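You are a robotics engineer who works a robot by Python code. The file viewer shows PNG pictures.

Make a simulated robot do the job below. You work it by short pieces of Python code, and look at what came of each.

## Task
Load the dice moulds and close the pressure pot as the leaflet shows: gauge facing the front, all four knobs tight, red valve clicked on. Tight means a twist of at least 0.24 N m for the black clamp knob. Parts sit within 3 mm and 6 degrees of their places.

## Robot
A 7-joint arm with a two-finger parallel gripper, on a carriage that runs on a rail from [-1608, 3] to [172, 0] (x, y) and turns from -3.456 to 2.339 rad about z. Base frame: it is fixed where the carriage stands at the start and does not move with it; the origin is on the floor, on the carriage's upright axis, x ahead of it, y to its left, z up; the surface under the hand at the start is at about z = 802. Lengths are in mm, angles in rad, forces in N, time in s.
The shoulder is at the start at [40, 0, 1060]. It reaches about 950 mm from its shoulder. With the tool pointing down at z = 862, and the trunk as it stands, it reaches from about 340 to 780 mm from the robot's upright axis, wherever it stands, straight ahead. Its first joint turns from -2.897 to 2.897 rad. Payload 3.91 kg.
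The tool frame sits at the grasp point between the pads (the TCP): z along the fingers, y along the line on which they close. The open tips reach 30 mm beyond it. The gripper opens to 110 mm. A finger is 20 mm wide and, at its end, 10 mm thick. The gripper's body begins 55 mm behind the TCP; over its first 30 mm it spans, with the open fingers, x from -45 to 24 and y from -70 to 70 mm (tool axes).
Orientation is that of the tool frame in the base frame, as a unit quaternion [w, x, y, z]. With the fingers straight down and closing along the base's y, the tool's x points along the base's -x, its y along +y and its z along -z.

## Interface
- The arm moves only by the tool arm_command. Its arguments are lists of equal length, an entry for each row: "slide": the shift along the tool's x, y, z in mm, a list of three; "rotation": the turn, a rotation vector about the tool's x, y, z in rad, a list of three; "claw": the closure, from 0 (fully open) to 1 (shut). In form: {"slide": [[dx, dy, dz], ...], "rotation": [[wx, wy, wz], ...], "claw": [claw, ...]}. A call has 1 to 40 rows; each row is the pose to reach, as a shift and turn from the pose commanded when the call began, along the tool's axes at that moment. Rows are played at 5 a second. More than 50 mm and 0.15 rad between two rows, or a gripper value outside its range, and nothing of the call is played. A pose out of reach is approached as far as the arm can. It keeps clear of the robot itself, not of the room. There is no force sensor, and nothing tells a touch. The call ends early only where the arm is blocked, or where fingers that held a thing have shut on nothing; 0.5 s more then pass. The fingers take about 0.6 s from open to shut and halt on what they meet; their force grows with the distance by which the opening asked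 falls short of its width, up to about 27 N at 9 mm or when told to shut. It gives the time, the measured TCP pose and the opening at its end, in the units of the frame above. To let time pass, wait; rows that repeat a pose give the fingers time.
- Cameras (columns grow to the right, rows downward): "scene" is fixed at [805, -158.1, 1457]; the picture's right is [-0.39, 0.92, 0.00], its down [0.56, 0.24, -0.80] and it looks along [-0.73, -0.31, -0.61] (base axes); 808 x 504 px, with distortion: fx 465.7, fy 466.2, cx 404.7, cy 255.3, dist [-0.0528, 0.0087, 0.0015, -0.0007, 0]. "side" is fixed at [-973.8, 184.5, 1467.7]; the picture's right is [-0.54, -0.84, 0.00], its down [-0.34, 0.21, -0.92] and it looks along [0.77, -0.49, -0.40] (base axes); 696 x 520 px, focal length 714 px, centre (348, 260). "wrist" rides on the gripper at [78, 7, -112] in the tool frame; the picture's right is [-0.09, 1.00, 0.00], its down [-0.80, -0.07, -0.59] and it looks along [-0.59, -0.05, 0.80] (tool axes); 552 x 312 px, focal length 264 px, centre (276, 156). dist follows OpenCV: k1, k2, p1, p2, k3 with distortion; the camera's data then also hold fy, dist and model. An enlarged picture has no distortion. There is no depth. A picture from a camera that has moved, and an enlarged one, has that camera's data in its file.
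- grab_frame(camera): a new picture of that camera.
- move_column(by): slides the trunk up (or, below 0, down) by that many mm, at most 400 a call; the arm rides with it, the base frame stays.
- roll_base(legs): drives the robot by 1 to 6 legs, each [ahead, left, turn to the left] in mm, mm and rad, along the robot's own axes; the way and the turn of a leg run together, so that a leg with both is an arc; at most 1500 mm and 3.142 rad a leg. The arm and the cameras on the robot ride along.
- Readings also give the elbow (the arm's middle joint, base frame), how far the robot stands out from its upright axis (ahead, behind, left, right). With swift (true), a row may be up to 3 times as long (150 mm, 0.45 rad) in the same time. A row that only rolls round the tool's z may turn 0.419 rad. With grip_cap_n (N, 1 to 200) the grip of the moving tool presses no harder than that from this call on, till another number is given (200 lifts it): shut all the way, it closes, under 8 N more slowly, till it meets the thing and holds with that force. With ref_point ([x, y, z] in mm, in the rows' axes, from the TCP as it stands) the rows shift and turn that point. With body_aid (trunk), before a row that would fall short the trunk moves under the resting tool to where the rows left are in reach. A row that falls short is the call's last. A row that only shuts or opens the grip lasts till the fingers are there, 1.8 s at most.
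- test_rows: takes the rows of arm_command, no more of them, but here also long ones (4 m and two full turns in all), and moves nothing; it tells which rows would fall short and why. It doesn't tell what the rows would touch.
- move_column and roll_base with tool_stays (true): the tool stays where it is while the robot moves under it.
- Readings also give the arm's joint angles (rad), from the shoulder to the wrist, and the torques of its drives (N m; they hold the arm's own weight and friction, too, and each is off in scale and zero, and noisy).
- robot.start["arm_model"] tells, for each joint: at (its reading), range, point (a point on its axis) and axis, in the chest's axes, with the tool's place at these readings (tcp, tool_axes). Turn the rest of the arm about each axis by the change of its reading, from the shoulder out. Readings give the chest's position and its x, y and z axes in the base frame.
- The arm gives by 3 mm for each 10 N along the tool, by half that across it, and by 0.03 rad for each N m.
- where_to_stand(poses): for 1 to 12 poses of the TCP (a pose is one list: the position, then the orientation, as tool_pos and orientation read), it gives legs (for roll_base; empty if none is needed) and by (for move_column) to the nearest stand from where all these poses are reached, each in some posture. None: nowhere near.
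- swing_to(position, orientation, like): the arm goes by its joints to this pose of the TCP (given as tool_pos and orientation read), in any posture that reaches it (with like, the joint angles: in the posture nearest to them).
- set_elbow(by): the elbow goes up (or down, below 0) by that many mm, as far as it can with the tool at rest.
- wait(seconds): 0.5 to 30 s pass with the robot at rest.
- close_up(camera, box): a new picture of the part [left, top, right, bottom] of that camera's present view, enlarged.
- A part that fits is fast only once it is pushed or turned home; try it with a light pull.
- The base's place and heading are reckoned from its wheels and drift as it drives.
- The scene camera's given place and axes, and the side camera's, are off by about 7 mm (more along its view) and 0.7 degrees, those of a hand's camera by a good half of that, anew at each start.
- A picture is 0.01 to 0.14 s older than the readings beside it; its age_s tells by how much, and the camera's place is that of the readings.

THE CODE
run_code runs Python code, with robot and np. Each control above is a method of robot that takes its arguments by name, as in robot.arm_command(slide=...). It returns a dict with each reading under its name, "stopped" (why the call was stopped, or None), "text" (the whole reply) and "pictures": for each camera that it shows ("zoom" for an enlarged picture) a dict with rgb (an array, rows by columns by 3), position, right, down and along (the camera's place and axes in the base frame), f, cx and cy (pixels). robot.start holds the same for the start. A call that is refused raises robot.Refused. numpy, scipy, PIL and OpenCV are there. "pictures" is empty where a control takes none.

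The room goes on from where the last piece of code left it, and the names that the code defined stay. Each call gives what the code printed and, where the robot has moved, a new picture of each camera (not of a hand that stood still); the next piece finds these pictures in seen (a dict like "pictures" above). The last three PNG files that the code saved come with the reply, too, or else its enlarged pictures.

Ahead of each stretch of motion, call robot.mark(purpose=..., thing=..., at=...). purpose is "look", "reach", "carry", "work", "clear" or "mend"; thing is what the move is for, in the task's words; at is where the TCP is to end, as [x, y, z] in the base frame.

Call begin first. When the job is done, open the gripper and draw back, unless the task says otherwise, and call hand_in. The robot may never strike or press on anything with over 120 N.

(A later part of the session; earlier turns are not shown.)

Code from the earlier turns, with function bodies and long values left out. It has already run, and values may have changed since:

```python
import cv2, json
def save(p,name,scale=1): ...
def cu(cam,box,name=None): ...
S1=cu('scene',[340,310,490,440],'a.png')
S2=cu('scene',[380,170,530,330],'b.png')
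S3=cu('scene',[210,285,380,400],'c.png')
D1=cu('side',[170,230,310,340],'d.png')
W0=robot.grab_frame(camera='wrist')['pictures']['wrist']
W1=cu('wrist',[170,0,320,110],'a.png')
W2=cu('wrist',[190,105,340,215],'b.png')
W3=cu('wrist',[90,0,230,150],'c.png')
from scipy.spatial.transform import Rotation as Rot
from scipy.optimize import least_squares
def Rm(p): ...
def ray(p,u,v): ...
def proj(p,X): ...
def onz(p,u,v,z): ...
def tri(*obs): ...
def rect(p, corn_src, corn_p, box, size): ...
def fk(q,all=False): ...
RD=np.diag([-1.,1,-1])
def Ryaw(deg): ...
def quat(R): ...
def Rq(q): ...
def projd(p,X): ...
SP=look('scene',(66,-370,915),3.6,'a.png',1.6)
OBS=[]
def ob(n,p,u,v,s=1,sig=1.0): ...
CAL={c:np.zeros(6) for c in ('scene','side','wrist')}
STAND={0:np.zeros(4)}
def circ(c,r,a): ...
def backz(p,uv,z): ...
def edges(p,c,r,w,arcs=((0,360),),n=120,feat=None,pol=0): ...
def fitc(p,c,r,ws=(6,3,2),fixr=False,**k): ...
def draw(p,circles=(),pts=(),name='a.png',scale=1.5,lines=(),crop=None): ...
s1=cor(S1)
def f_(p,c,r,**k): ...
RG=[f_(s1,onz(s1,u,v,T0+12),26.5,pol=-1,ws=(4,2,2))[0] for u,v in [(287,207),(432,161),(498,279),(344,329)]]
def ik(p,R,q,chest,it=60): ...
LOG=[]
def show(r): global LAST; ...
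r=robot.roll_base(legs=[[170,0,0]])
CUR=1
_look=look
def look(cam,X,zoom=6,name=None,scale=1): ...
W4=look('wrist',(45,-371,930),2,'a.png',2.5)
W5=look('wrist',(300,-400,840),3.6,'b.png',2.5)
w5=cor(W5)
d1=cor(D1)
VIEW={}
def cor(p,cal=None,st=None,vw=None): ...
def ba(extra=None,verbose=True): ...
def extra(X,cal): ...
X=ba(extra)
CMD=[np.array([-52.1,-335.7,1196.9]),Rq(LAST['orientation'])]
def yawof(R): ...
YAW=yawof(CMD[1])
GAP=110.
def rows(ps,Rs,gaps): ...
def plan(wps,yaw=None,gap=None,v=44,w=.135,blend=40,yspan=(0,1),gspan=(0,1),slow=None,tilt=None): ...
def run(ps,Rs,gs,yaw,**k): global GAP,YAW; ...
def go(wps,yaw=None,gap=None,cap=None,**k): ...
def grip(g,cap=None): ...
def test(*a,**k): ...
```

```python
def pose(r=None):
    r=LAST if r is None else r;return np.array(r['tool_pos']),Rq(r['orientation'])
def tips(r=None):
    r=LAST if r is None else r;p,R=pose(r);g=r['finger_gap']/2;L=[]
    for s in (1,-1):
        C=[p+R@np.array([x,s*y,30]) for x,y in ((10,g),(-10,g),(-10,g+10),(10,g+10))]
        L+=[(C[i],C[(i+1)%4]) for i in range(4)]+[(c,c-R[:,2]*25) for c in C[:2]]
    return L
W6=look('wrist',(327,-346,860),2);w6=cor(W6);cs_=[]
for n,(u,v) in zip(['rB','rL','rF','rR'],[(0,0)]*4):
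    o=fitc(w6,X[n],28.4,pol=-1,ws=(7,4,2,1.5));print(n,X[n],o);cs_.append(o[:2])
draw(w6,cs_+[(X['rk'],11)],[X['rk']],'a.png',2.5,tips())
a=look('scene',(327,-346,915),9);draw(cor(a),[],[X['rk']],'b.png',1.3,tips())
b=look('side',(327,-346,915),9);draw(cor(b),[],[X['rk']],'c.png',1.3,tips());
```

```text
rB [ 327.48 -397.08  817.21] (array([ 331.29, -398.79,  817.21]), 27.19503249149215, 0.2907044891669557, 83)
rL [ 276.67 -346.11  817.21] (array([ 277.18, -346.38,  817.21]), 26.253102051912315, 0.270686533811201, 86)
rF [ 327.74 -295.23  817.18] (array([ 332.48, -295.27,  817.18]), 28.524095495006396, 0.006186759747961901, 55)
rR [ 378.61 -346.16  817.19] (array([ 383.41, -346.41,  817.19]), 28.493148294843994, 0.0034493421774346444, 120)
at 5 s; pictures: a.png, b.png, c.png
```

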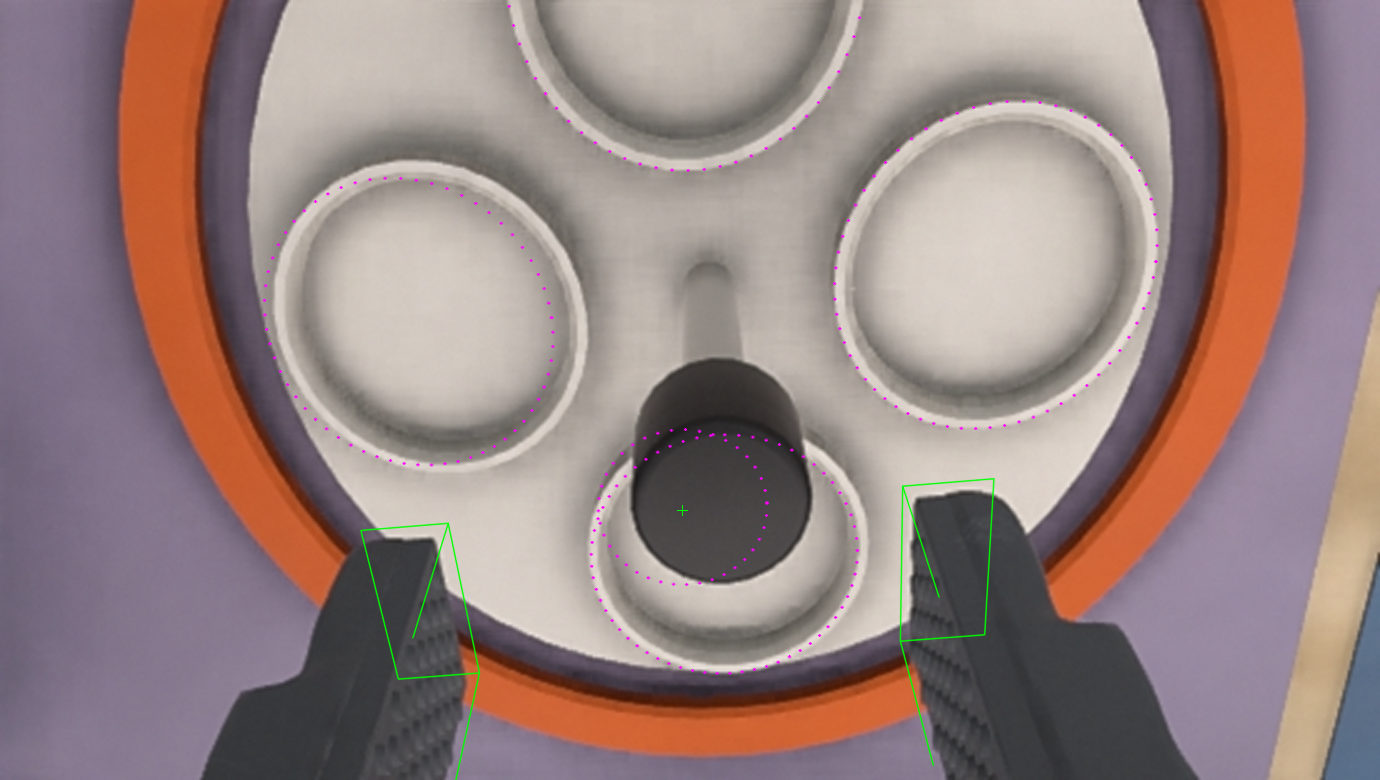

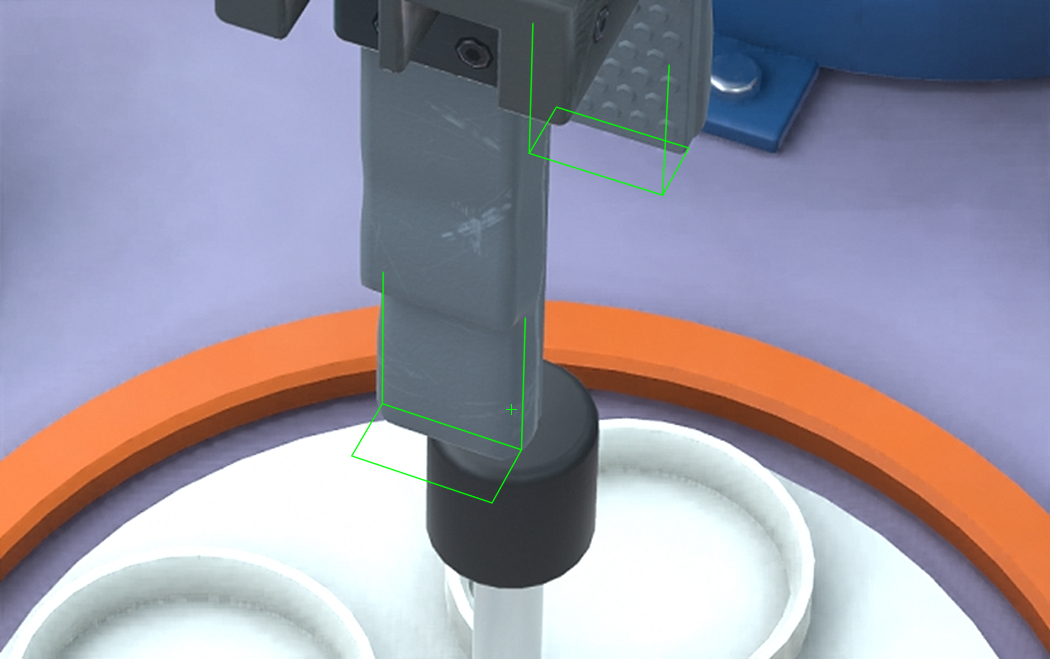

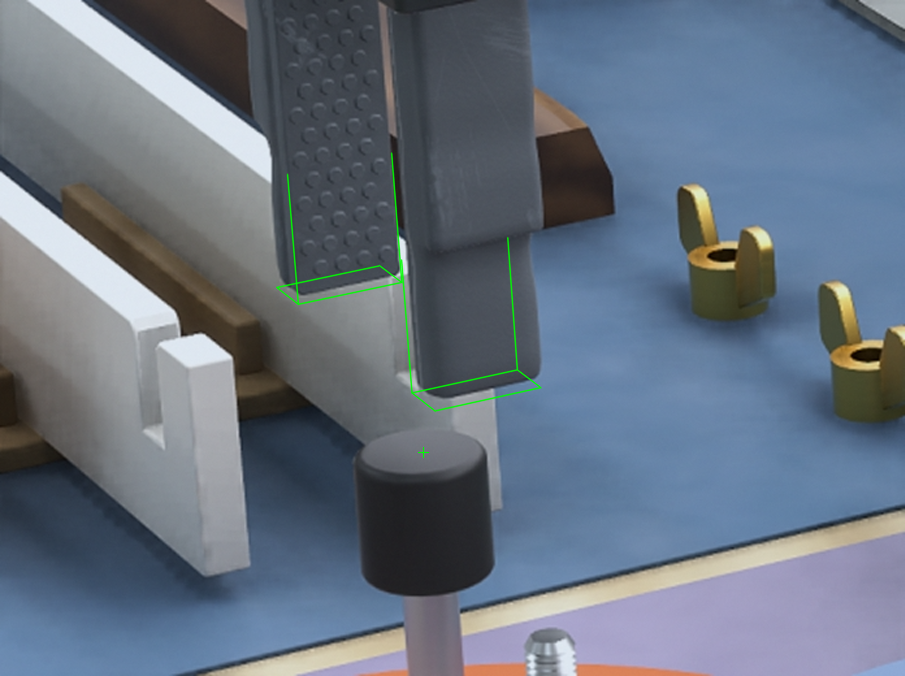

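```python
for n in ['rB','rL','rF','rR']:
    o=fitc(w6,X[n]+[4.8,-.2,0],28.5,pol=-1,ws=(2.5,2,1.5));print(n,o);ob(n,W6,*proj(w6,o[0]),sig=.3)
ob('rk',W6,722,508,2.5,1.5)
W7=look('wrist',(160,-330,830),2.5,'a.png',2.5)
# camera in the tool frame
TC=[]
for p,r in ((W0,robot.start),(W4,LOG[0]),(W6,LOG[1])):
    tp,R=pose(r);TC.append((R.T@(p['position']-tp),R.T@Rm(p)));print(TC[-1][0],Rot.from_matrix(TC[-1][1]).as_euler('ZXZ',degrees=True))
TCp=np.mean([t[0] for t in TC],0);TCR=Rot.from_matrix([t[1] for t in TC]).mean().as_matrix()
a=look('wrist',pose()[0]+pose()[1]@[0,0,25],4,'b.png',2.5);W8=a
S4=look('scene',(165,-371,812),8,'c.png',1.3)
```

```text
rB (array([ 332.24, -397.42,  817.21]), 28.466017012308992, 0.11584853702914089, 107)
rL (array([ 281.3 , -346.16,  817.21]), 28.49112577124366, 0.0019133623165519253, 120)
rF (array([ 332.47, -295.28,  817.18]), 28.52014727104506, 0.006186912587264004, 55)
rR (array([ 383.41, -346.41,  817.19]), 28.492427767358105, 0.002891985982468981, 120)
[  79.18    5.6  -111.26] [-84.88  36.37 179.9 ]
[  77.89    5.44 -111.46] [ -84.97   36.39 -179.95]
[  76.31    4.86 -110.93] [-84.83  36.54 179.84]
at 5 s; pictures: a.png, b.png, c.png
```

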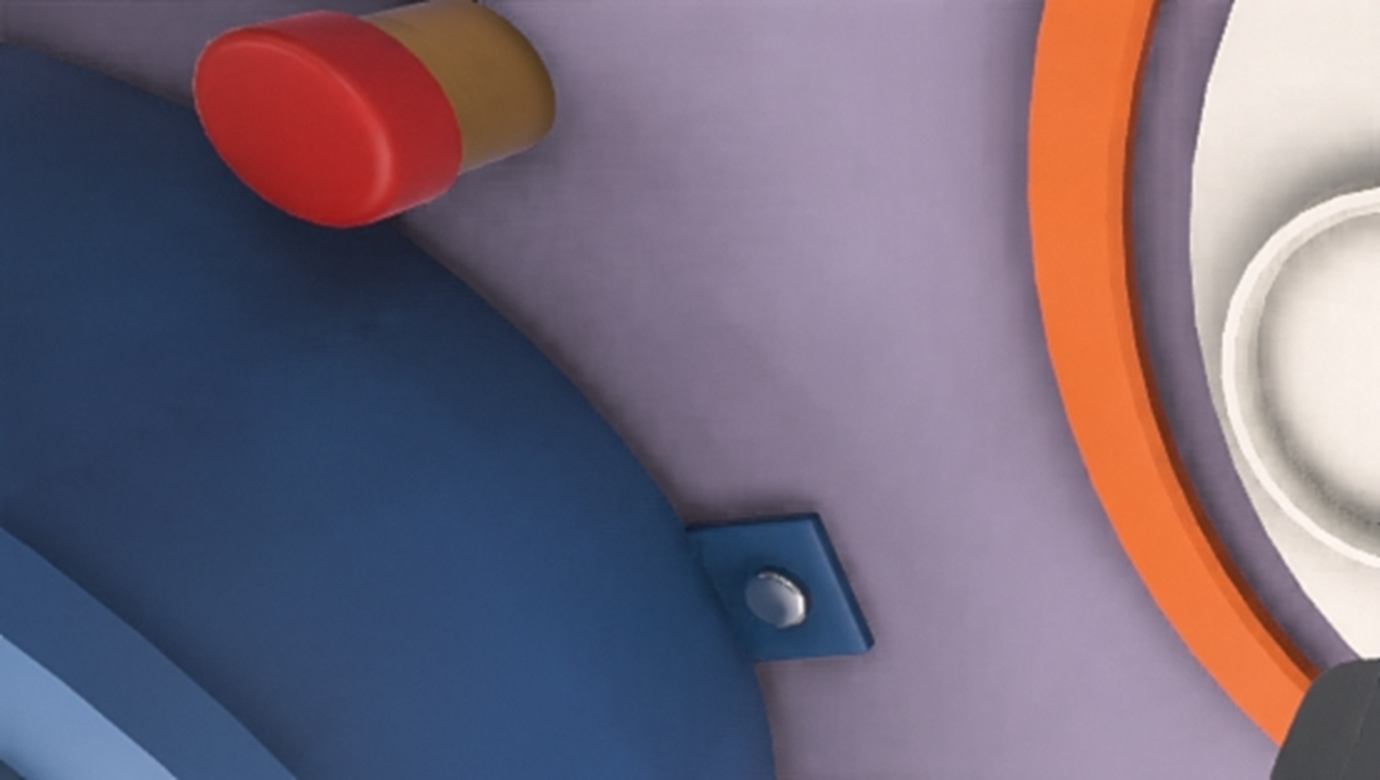

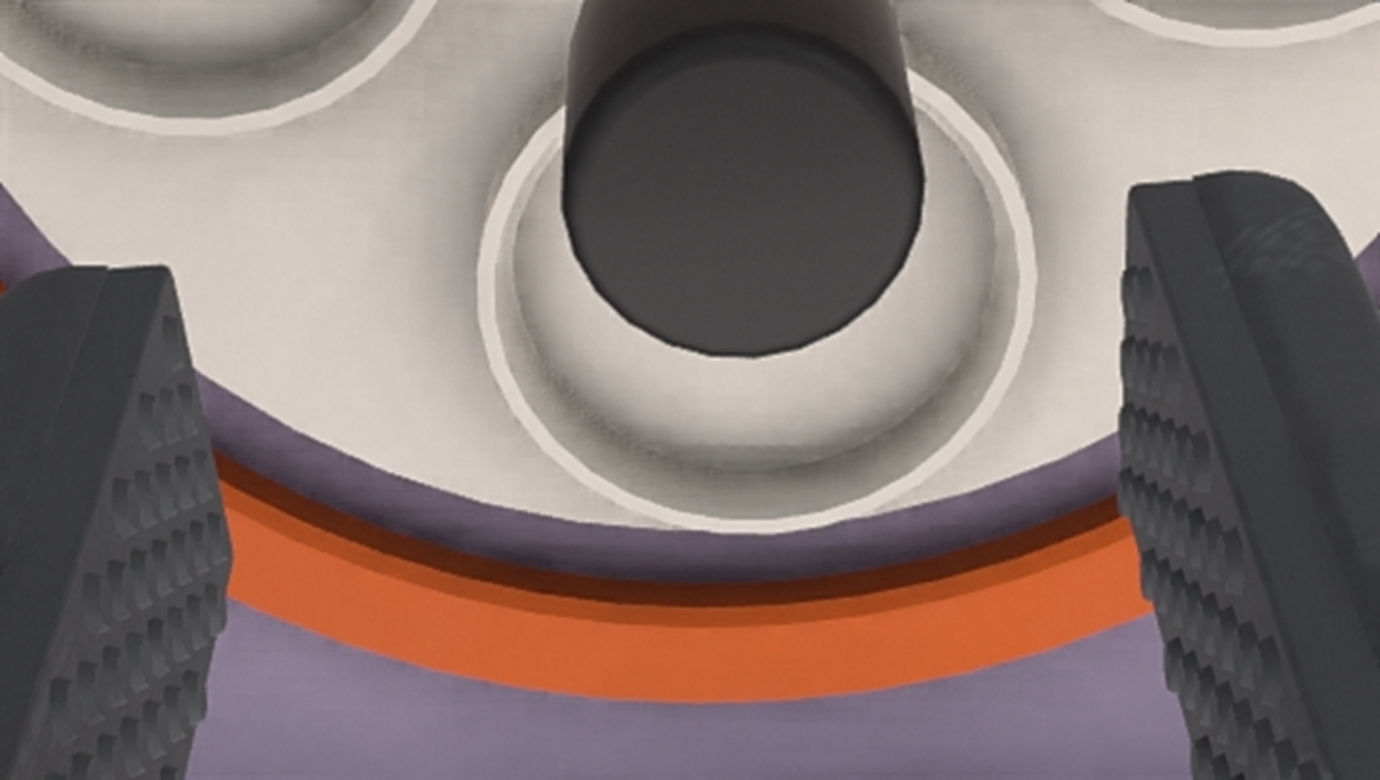

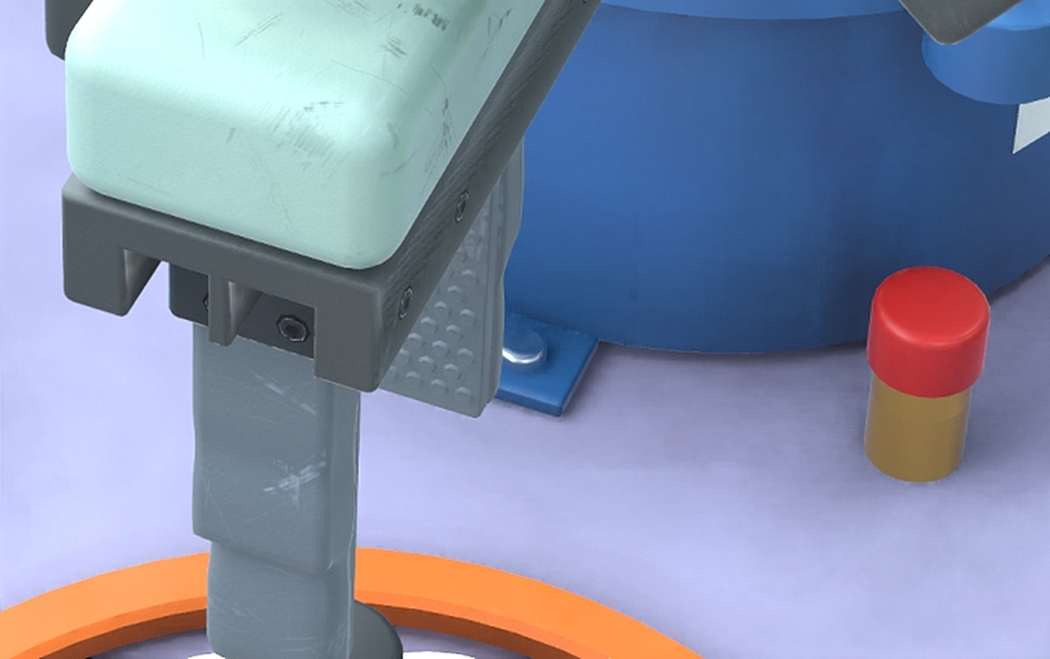

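```python
TCR=Rot.from_euler('ZXZ',[-85,36.43,180],degrees=True).as_matrix();TCp=np.array([77.9,6.8,-111.8])
def tcp_from_cam(p):
    R=Rm(p)@TCR.T;return p['position']-R@TCp,R
for p,r in ((W0,robot.start),(robot.start['pictures']['wrist'],robot.start),(W4,LOG[0]),(W6,LOG[1]),(seen['wrist'],LOG[1])):
    t,R=tcp_from_cam(p);f,Rf=fk(r['joint angles'])
    eu=lambda R:Rot.from_matrix(R@RD.T).as_euler('zyx',degrees=True)
    print('cam',t,eu(R),'| read',r['tool_pos'],eu(pose(r)[1]),'| fk',f+[0,0,1060],eu(Rf),'|',r['robot x, y, heading'],r['chest position'])
print(LAST['pictures'].keys(),LAST['text'])
```

```text
cam [-223.3  -337.46 1196.18] [-0.04 -0.05 -0.06] | read [-221.9, -336.1, 1196.8] [ 0.   -0.11 -0.  ] | fk [-221.43 -335.82 1196.13] [ 0.01  0.   -0.  ] | [-2.3, -1.9, -0.002] [0.6, -1.2, 1060.5]
cam [-223.3  -337.46 1196.18] [-0.04 -0.05 -0.06] | read [-221.9, -336.1, 1196.8] [ 0.   -0.11 -0.  ] | fk [-221.43 -335.82 1196.13] [ 0.01  0.   -0.  ] | [-2.3, -1.9, -0.002] [0.6, -1.2, 1060.5]
cam [ -52.27 -336.79 1196.9 ] [-0.19 -0.08  0.04] | read [-52.2, -335.4, 1197.3] [-0.11 -0.11 -0.  ] | fk [-221.43 -335.82 1196.13] [ 0.01  0.   -0.  ] | [170.6, -2.1, -0.003] [170.3, -0.1, 1060.7]
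cam [ 324.99 -346.67  952.89] [-90.29   0.27  -0.26] | read [327.2, -344.9, 953.6] [-90.24   0.16  -0.16] | fk [ 157.17 -344.78  953.47] [-89.97   0.23  -0.27] | [169.0, 1.8, -0.003] [169.9, 0.6, 1061.4]
cam [ 324.99 -346.67  952.89] [-90.29   0.27  -0.26] | read [327.2, -344.9, 953.6] [-90.24   0.16  -0.16] | fk [ 157.17 -344.78  953.47] [-89.97   0.23  -0.27] | [169.0, 1.8, -0.003] [169.9, 0.6, 1061.4]
dict_keys([]) time: 4.8
tool_pos: [327.2, -344.9, 953.6]
orientation: [0.0, 0.709, 0.706, -0.002]
finger_gap: 50.9
joint angles: [0.82, 0.234, -0.459, 2.285, 0.162, 0.649, 0.173]
joint torques: [0.19, -11.22, -0.6, -4.72, -0.03, -0.08, -0.12]
elbow: [281.9, -99.3, 1421.1]
joints allow a turn about the tool's z of: [3.84, -3.491]
trunk travel left (down, up): [-505.0, 85.0]
robot x, y, heading: [169.0, 1.8, -0.003]
stands out: [213.0, 1989.0, 220.0, 396.0]
chest position: [169.9, 0.6, 1061.4]
chest axes: [[1.0, -0.0027, 0.0], [0.0027, 1.0, 0.0], [0.0, 0.0, 1.0]]
at 5 s; pictures: none, as the robot has not moved
```

```python
def tie(p,r):
    p.setdefault('pos0',p['position']);Rt=Rm(p)@TCR.T;p['tp']=np.array(r['tool_pos']);p['tR']=Rt;p['position']=p['tp']+Rt@TCp
for p in (W0,W1,W2,W3): tie(p,robot.start)
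for p in (W4,W5): tie(p,LOG[0])
for p in (W6,W7,W8): tie(p,LOG[1])
def look(cam,X=None,zoom=6,name=None,scale=1):
    if X is None:
        z=robot.grab_frame(camera=cam)['pictures'][cam];z['cam']=cam
        if name: save(z,name,scale)
    else: z=_look(cam,X,zoom,name,scale)
    z['stand']=CUR;z['view']=len(LOG)-1
    if cam=='wrist': tie(z,LAST)
    return z
def intool(p,cal=None):
    c=(CAL if cal is None else cal)['wrist'];R=TCR@cv2.Rodrigues(c[3:]/1000)[0]
    q=dict(p);q.update(position=TCp+TCR@c[:3],right=R[:,0],down=R[:,1],along=R[:,2]);return q
ob('vt',W7,292,124,2.5,1.5);ob('vt',S4,931,301,1.3,1.5)
ob('screw+',W7,775,598,2.5,1.5);ob('screw+',S2,328,443,1,1)
TP=[(W8,(9.3,-25,29.3),(168,267)),(W8,(-9.3,-25,29.3),(233,556)),(W8,(9.3,25,29.3),(1129,187)),(W4,(9.3,-55,29.3),(268,451)),(W4,(-9.3,-55,29.3),(317,592)),(W4,(9.3,55,29.3),(1289,366)),(W4,(-9.3,55,29.3),(1266,521))]
extra0=extra
def extra(X,cal):
    r=extra0(X,cal)
    for p,T,uv in TP: r+=list((proj(intool(p,cal),T)-np.array(uv)/2.5)/(p['f']/160*np.array([.3,.7])))
    r+=[(X['screw+'][2]-X['screw-'][2])/.5]
    return r
X=ba(extra)
for p,T,uv in TP: print((proj(intool(p),T)-np.array(uv)/2.5)/(p['f']/160))
```

```text
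{'scene': array([-4.77,  1.22, -8.66, -2.  ,  1.71, -6.14]), 'side': array([-0.12,  1.39,  5.37,  3.96,  3.8 ,  1.39]), 'wrist': array([-0.6 , -1.79, 13.13,  1.65,  0.36,  0.37])} {0: array([ 1.68,  0.17,  0.07, -1.04]), 1: array([0., 0., 0., 0.])}
wrist sd [0.35 0.38 0.39 1.88 1.81 2.04] pt sd [2.14 2.17 1.71]
{-1: array([ 0.01,  0.06, -0.04, -0.05,  0.24,  0.26]), 0: array([-0.08,  0.03, -0.01, -0.28, -0.45,  0.52]), 1: array([-0.12, -0.13, -0.01,  0.55,  0.15, -0.86])}
TR [-191.49 -739.71 1065.61] [1.3, 0.9]
h++ [ -95.6  -317.86  807.16] [0.7, 0.2]
h+- [ -93.91 -478.51  807.11] [0.8, 0.5]
h-+ [-256.25 -319.56  807.17] [1.1, 0.3]
h-- [-254.56 -480.21  807.12] [1.1, 1.3]
k0 [  -9.48 -511.35  822.91] [0.5, 0.2, 0.1]
k1 [-166.05 -547.9   822.89] [0.2, 0.3, 0.3]
k2 [-230.1  -596.39  822.91] [0.3, 0.3, 0.4]
k3 [-325.6  -521.31  822.89] [0.2, 0.1]
m1 [ 415.04 -525.72  838.19] [0.1, 0.1]
m2 [ 341.41 -505.28  838.17] [0.3, 0.2, 0.1]
m3 [ 254.31 -504.56  838.19] [0.0, 0.1]
nip [-175.69 -333.17  829.4 ] [0.5, 0.3, 0.5]
rB [ 331.82 -399.04  811.81] [0.2, 0.1, 0.1]
rF [ 332.03 -297.09  811.74] [0.2, 0.1, 0.0, 0.1]
rL [ 280.95 -347.97  811.78] [0.1, 0.1, 0.0]
rR [ 382.9  -348.09  811.77] [0.0, 0.0, 0.0]
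rk [ 331.95 -348.35  895.72] [1.1, 0.7, 0.5]
s++ [ 147.82 -292.32  940.94] [0.4, 0.6, 0.3]
s+- [ 147.53 -453.04  941.06] [1.2, 0.4, 0.2]
s-+ [ -12.89 -292.03  940.93] [3.3, 0.2, 0.4, 0.3]
s-- [ -13.19 -452.74  941.03] [0.9, 0.4, 0.5, 0.3]
screw+ [ 169.73 -372.27  807.18] [0.3, 0.2]
screw- [ -35.38 -372.43  807.19] [0.1, 0.4, 0.1]
vt [ 159.08 -296.25  838.39] [0.6, 1.0, 2.5, 1.2]
[ 0.99 -0.08]
[ 0.76 -0.08]
[-0.87  0.24]
[-0.24 -0.16]
[-0.19 -0.1 ]
[0.08 0.16]
[-0.02 -0.09]
at 5 s; pictures: none, as the robot has not moved
```

```python
TP=[(p,(T[0],np.sign(T[1])*(26.2 if abs(T[1])<30 else 55.7),T[2]),uv) for p,T,uv in TP]
X=ba(extra,False);print(CAL['wrist'],X['rk'],X['rR'])
RC=np.mean([X[n] for n in ('rB','rF','rL','rR')],0);print(RC)
robot.mark(purpose='reach',thing='mould rack',at=[RC[0],RC[1],903])
go([(RC[0],RC[1]-.5,935),(RC[0],RC[1]-.5,904)],gap=40)
W9=look('wrist',(331,-348,850),1.6);w=cor(W9)
for n in ['rB','rL','rF','rR']:
    try:o=fitc(w,X[n],28.5,pol=-1,ws=(3,2,1.5));print(n,X[n],o)
    except Exception as e: print(n,e)
draw(w,[(X[n],28.5) for n in ['rB','rL','rF','rR']]+[(X['rk'],11)],[],'a.png',2.5,tips());
```

```text
[-0.75 -1.52 10.96  1.1   0.98  0.38] [ 331.96 -347.71  897.24] [ 383.03 -347.43  813.23]
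[ 331.97 -347.4   813.23]
t 6.0 pos [331.6, -347.0, 902.8] yaw/tilt [-90.16   0.16  -0.16] gap 40.5 stop None
  q [0.873, 0.367, -0.396, 2.302, 0.274, 0.517, 0.086] tau [0.52, -13.02, -0.99, -3.73, 0.0, -0.1, -0.1] chest [169.9, 0.5, 1061.4]
  err [-0.37  0.9  -1.2 ] rows 4
rB [ 331.89 -398.48  813.27] (array([ 330.61, -398.35,  813.27]), 28.641479745501734, 0.12497892649844644, 87)
rL [ 280.91 -347.34  813.24] (array([ 279.39, -347.23,  813.24]), 28.596819172767866, 0.008702880896299447, 110)
rF [ 332.06 -296.36  813.2 ] (array([ 330.53, -296.08,  813.2 ]), 28.55047051601784, 0.010601719214459848, 57)
rR [ 383.03 -347.43  813.23] (array([ 381.69, -347.15,  813.23]), 28.546615650194813, 0.007759787389073125, 114)
at 6 s; pictures: scene, wrist, side, a.png
```

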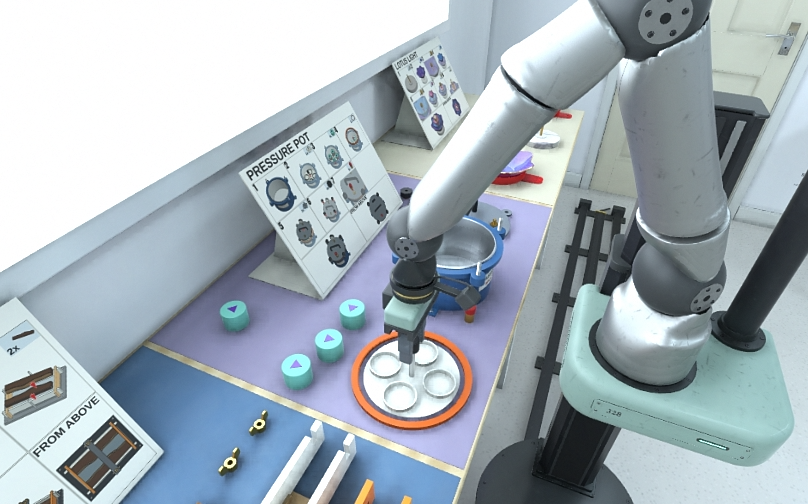

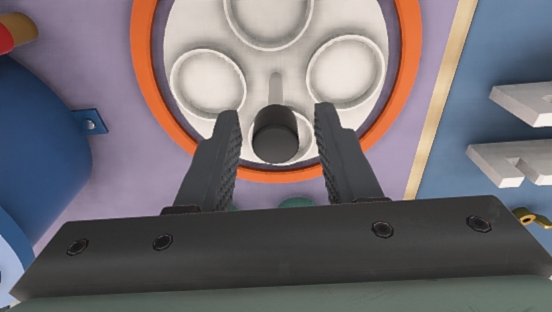

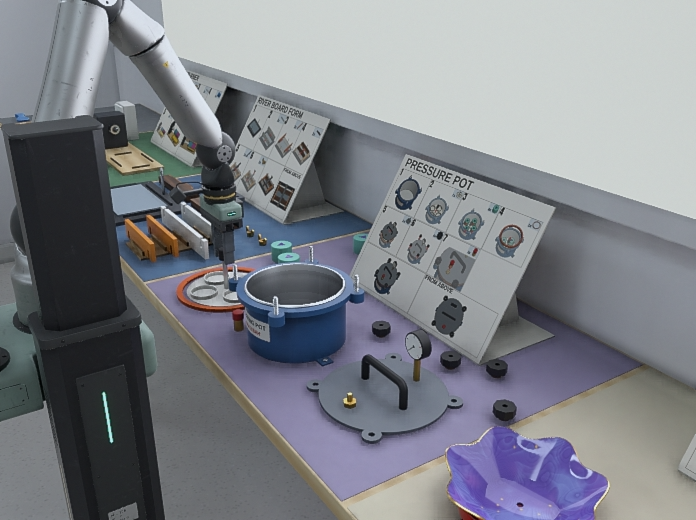

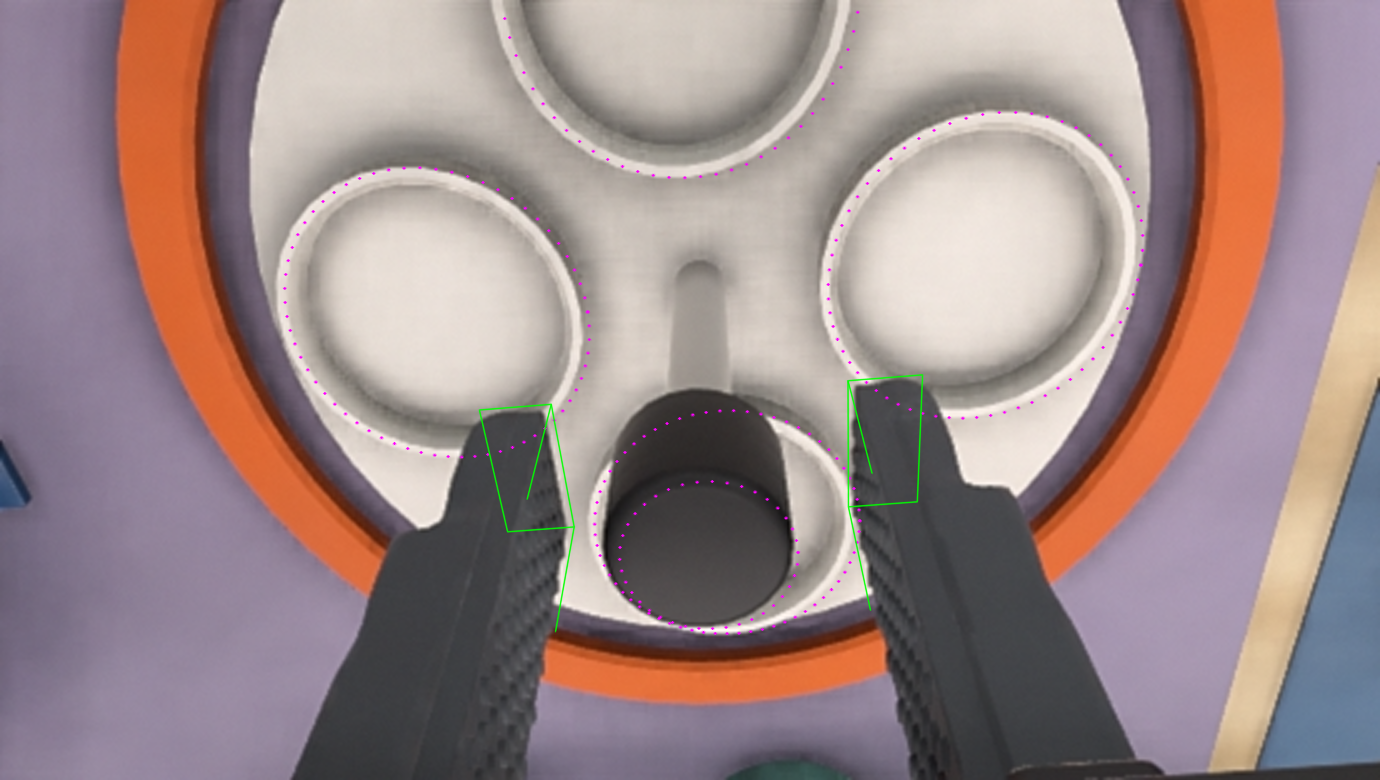

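```python
for n in ['rL','rF','rR']:
    o=fitc(w,X[n],28.5,pol=-1,ws=(3,2,1.5));ob(n,W9,*proj(w,o[0]),sig=.3)
OBS[:]=[o for o in OBS if not(o[0]=='s-+' and o[1] is SP)]
X=ba(extra,False)
def potc(): return np.mean([X[k] for k in ('s--','s++','s+-','s-+')],0)
PC=potc();print(PC,CAL['wrist'])
grip(0)
robot.mark(purpose='carry',thing='mould rack',at=[PC[0],PC[1],909])
p=CMD[0]
go([(p[0],p[1],1075),(PC[0],PC[1]-1,1075),(PC[0],PC[1]-1,1032)],blend=60);
a=look('scene',(PC[0],PC[1],925),3.6,'a.png',1.4);b=look('side',(PC[0],PC[1],935),4.2,'b.png',1.4);W10=look('wrist',(PC[0],PC[1],925),1.3,'c.png',2.5)
```

```text
[  66.45 -371.89  943.1 ] [-0.74 -1.53 10.96  1.06  0.94  0.28]
t 6.6 pos [331.3, -347.0, 903.0] yaw/tilt [-90.16   0.24  -0.08] gap 23.0 stop None
  q [0.874, 0.365, -0.396, 2.302, 0.276, 0.515, 0.082] tau [-0.28, -12.19, -0.78, -4.06, 0.04, 0.01, -0.1] chest [169.8, 0.6, 1061.4]
  err [-0.67  0.9  -1.  ] rows 1
t 9.6 pos [65.3, -372.7, 1030.7] yaw/tilt [-90.08   0.4   -0.08] gap 23.0 stop None
  q [1.215, 0.201, -0.796, 2.094, 0.178, 0.909, -0.539] tau [0.14, -9.75, -1.46, -6.82, -0.1, 0.03, -0.06] chest [169.8, 0.4, 1061.2]
  err [-1.15  0.19 -1.3 ] rows 13
at 10 s; pictures: scene, wrist, side, a.png, b.png, c.png
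```

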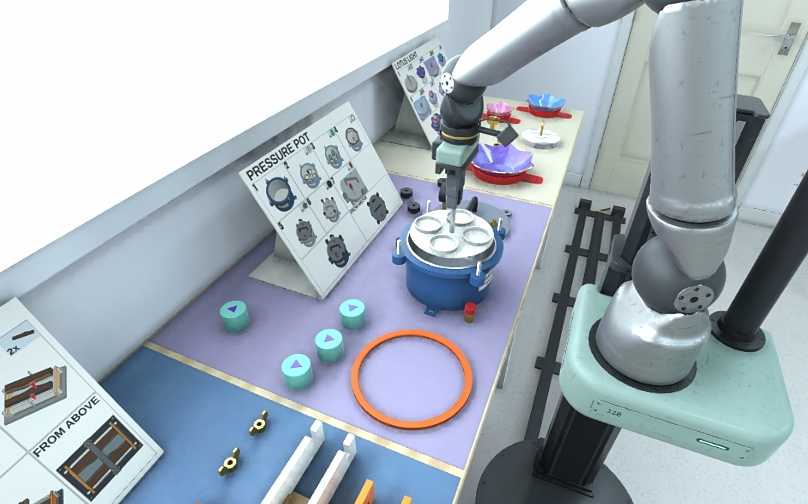

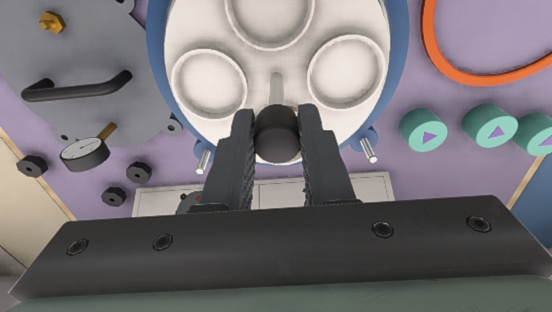

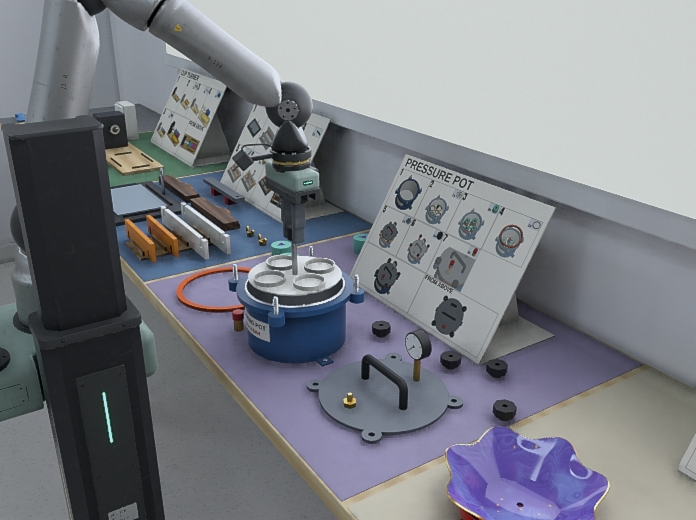

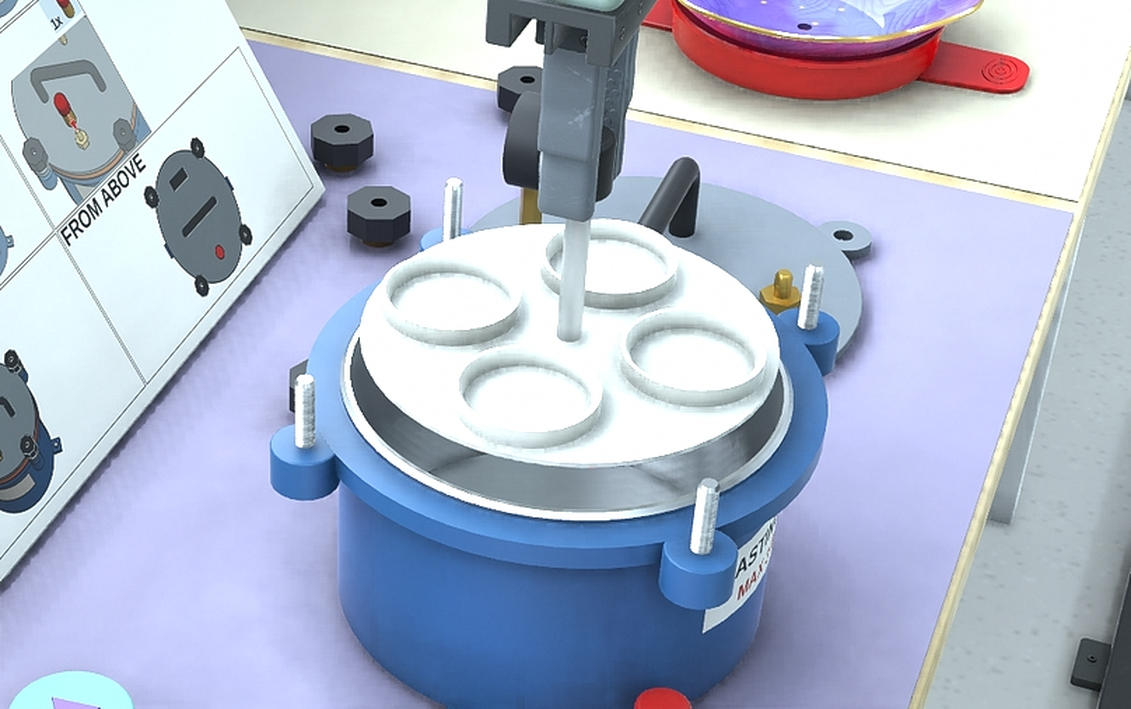

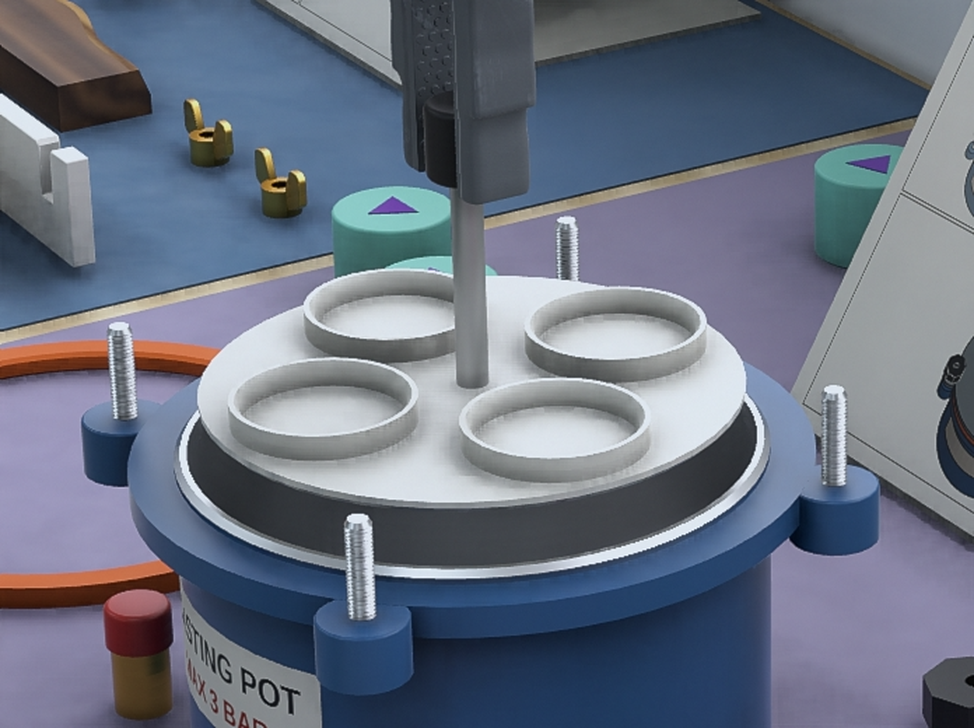

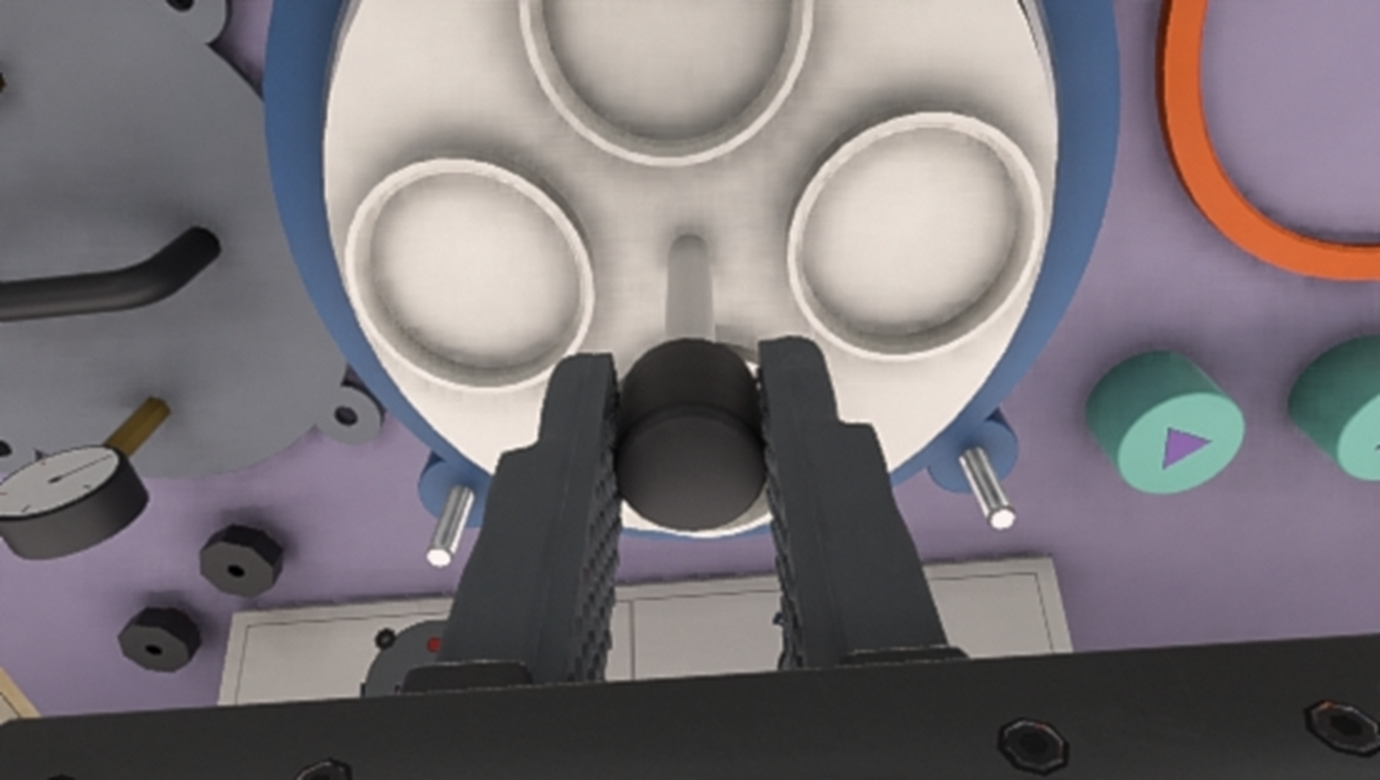

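```python
for n,u,v in [('s--',438.5,557.5),('s+-',1002.5,519.5),('k1',235.5,570.5),('k2',153,649.5),('m3',1182,447)]: ob(n,W10,u,v,2.5,.4)
sh=np.array(LAST['tool_pos'])-np.array(LOG[-2]['tool_pos'])
for n in ['rB','rL','rF','rR']:
    for p in (a,b,W10):
        if p is W10 and n=='rB': continue
        w=cor(p);o=fitc(w,X[n]+sh,28.5,pol=-1,ws=(3,2,1.5));print(n,p['cam'],o)
        if o[2]<.13: ob(n+'2',p,*proj(w,o[0]),sig=.4)
X=ba(extra);PC=potc();print(PC,np.mean([X[n+'2'] for n in ['rL','rR']],0))
w=cor(W4)
for z in (804,806,808,810,812): print(fitc(w,[PC[0],PC[1],z],87.6,arcs=((-85,85),),pol=-1,ws=(3,2)))
```

```text
rB scene (array([  64.79, -423.16,  941.65]), 28.760312284019225, 0.15173808316602333, 73)
rB side (array([  67.94, -424.27,  941.65]), 28.613441163882456, 0.11476143571773711, 108)
rL scene (array([  13.7 , -372.16,  941.61]), 28.839265239078397, 0.14124658160129755, 92)
rL side (array([  16.93, -373.27,  941.61]), 28.55030064149663, 0.013416308474401006, 120)
rL wrist (array([  13.88, -372.45,  941.61]), 28.536933013457055, 0.10737818753348094, 120)
rF scene (array([  65.  , -321.07,  941.57]), 28.72430022002531, 0.15744404068869677, 84)
rF side (array([  67.77, -322.08,  941.57]), 28.57283599333877, 0.11291749230352188, 114)
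rF wrist (array([  65.  , -321.41,  941.57]), 28.51664424279717, 0.010964933703624169, 62)
rR scene (array([ 116.11, -372.21,  941.61]), 28.866650649939228, 0.12528723121861773, 63)
rR side (array([ 118.68, -373.15,  941.61]), 28.66267806972315, 0.1735700866426111, 98)
rR wrist (array([ 115.92, -372.42,  941.61]), 28.467628174135324, 0.014601986262420041, 120)
{'scene': array([-3.53, -1.24, -9.35, -2.77,  1.29, -6.64]), 'side': array([1.92, 0.51, 3.06, 4.07, 2.49, 2.42]), 'wrist': array([-0.74, -1.89, 10.82, -0.9 ,  1.04,  0.06])} {0: array([ 0.73,  0.36, -0.05, -1.16]), 1: array([0., 0., 0., 0.])}
wrist sd [0.27 0.35 0.35 1.62 1.54 1.74] pt sd [2.08 2.08 1.64]
{-1: array([ 0.01, -0.02,  0.05,  0.25,  0.4 ,  0.38]), 0: array([ 0.02, -0.35, -0.02,  0.97, -0.09,  0.54]), 1: array([-0.79, -0.04,  0.09,  0.44, -0.56, -1.56]), 2: array([ 0.44,  0.09,  0.19, -0.24,  0.37,  0.81]), 4: array([ 0.45,  0.05, -0.58, -1.47,  0.66, -0.58])}
TR [-192.73 -739.69 1066.83] [1.2, 0.8]
h++ [ -96.71 -317.42  808.59] [0.8, 0.3]
h+- [ -94.96 -478.16  808.54] [0.8, 0.4]
h-+ [-257.46 -319.18  808.6 ] [1.0, 0.3]
h-- [-255.7  -479.92  808.54] [1.3, 1.1]
k0 [ -10.27 -511.09  824.1 ] [0.7, 0.4, 0.2]
k1 [-167.13 -547.57  824.08] [0.1, 0.1, 0.5, 0.1]
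k2 [-231.22 -596.02  824.09] [0.1, 0.4, 0.6, 0.2]
k3 [-326.77 -521.12  824.08] [0.2, 0.1]
m1 [ 414.26 -525.    840.  ] [0.2, 0.2]
m2 [ 340.64 -504.61  839.98] [0.3, 0.1, 0.0]
m3 [ 253.54 -503.91  840.  ] [0.1, 0.1, 0.1]
nip [-176.91 -332.78  830.87] [0.6, 0.4, 0.7]
rB [ 331.04 -398.32  813.74] [0.2, 0.0, 0.1]
rF [ 331.14 -296.31  813.68] [0.2, 0.1, 0.1, 0.1, 0.1]
rF2 [  65.52 -321.39  942.25] [0.1, 0.1]
rL [ 280.11 -347.28  813.71] [0.1, 0.0, 0.0, 0.1]
rL2 [  14.51 -372.4   942.35] [0.1, 0.2]
rR [ 382.09 -347.28  813.71] [0.1, 0.1, 0.1, 0.1]
rR2 [ 116.52 -372.36  942.  ] [0.2, 0.2]
rk [ 331.16 -347.53  897.56] [1.4, 0.8, 0.7]
s++ [ 146.52 -291.74  942.76] [0.7, 0.3, 0.2]
s+- [ 146.34 -452.51  942.82] [1.0, 0.5, 0.3, 0.3]
s-+ [ -14.24 -291.57  942.78] [0.0, 0.5, 0.4]
s-- [ -14.42 -452.32  942.79] [0.4, 0.2, 0.5, 0.4, 0.1]
screw+ [ 168.57 -371.8   808.73] [0.1, 0.1]
screw- [ -36.41 -371.98  808.74] [0.1, 0.5, 0.1]
vt [ 158.09 -295.62  840.18] [0.7, 1.1, 2.7, 1.2]
[  66.05 -372.04  942.79] [  65.51 -372.38  942.17]
(array([  66.66, -372.41,  804.  ]), 84.56484446472204, 0.21718489571489386, 57)
(array([  65.72, -372.3 ,  806.  ]), 84.4797406147142, 0.14838220224278587, 57)
(array([  65.49, -372.13,  808.  ]), 84.11267492424486, 0.10085761058023479, 57)
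(array([  62.33, -369.17,  810.  ]), 87.57274251006919, 0.15687464137909757, 40)
(array([  63.5 , -367.66,  812.  ]), 86.36574850839287, 0.3152288855603942, 34)
at 10 s; pictures: none, as the robot has not moved
```

```python
go([(CMD[0][0]+.2,CMD[0][1]+.2,907.5)],v=32);
W11=look('wrist',(PC[0],PC[1],850),1.0,'c.png',2.5);w=cor(W11)
for n in ['rL','rF','rR']:
    print(n,fitc(w,X[n+'2']+[0,0,-124.5],28.5,pol=-1,ws=(3,2,1.5)))
    for p in (W10,W11): print('   in tool',fitc(intool(p),W10['tR'].T@(X[n+'2']-W10['tp']),28.5,pol=-1,ws=(3,2,1.5)))
```

```text
t 11.2 pos [65.5, -373.1, 910.4] yaw/tilt [-90.32   0.24  -0.24] gap 23.0 stop None
  q [1.389, 0.45, -0.634, 2.203, 0.459, 0.614, -0.784] tau [0.7, -9.31, -1.08, -2.45, 0.11, -0.32, -0.17] chest [170.0, 1.0, 1061.5]
  err [-1.15 -0.41  2.9 ] rows 7
rL (array([  13.24, -374.48,  817.85]), 29.019884911166283, 0.16645231607257394, 120)
   in tool (array([  0.49, -50.78,  88.6 ]), 28.412710586146204, 0.009187076403192052, 120)
   in tool (array([  0.54, -50.58,  88.6 ]), 28.354200901170415, 0.15578221281667837, 120)
rF (array([  65.14, -322.54,  817.75]), 29.047348189710753, 0.011364078135311928, 60)
   in tool (array([51.52, -0.03, 88.35]), 28.39334320333694, 0.011950365870145419, 62)
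   in tool (array([51.52,  0.03, 88.35]), 28.44573980836719, 0.006817735100694833, 60)
rR (array([ 117.07, -374.64,  817.5 ]), 29.101053738461435, 0.03142043047937726, 120)
   in tool (array([ 0.78, 50.98, 88.46]), 28.423504710615937, 0.007389029921611723, 120)
   in tool (array([ 0.74, 51.02, 88.46]), 28.453660688649073, 0.003074405734968977, 120)
at 11 s; pictures: scene, wrist, side, c.png
```

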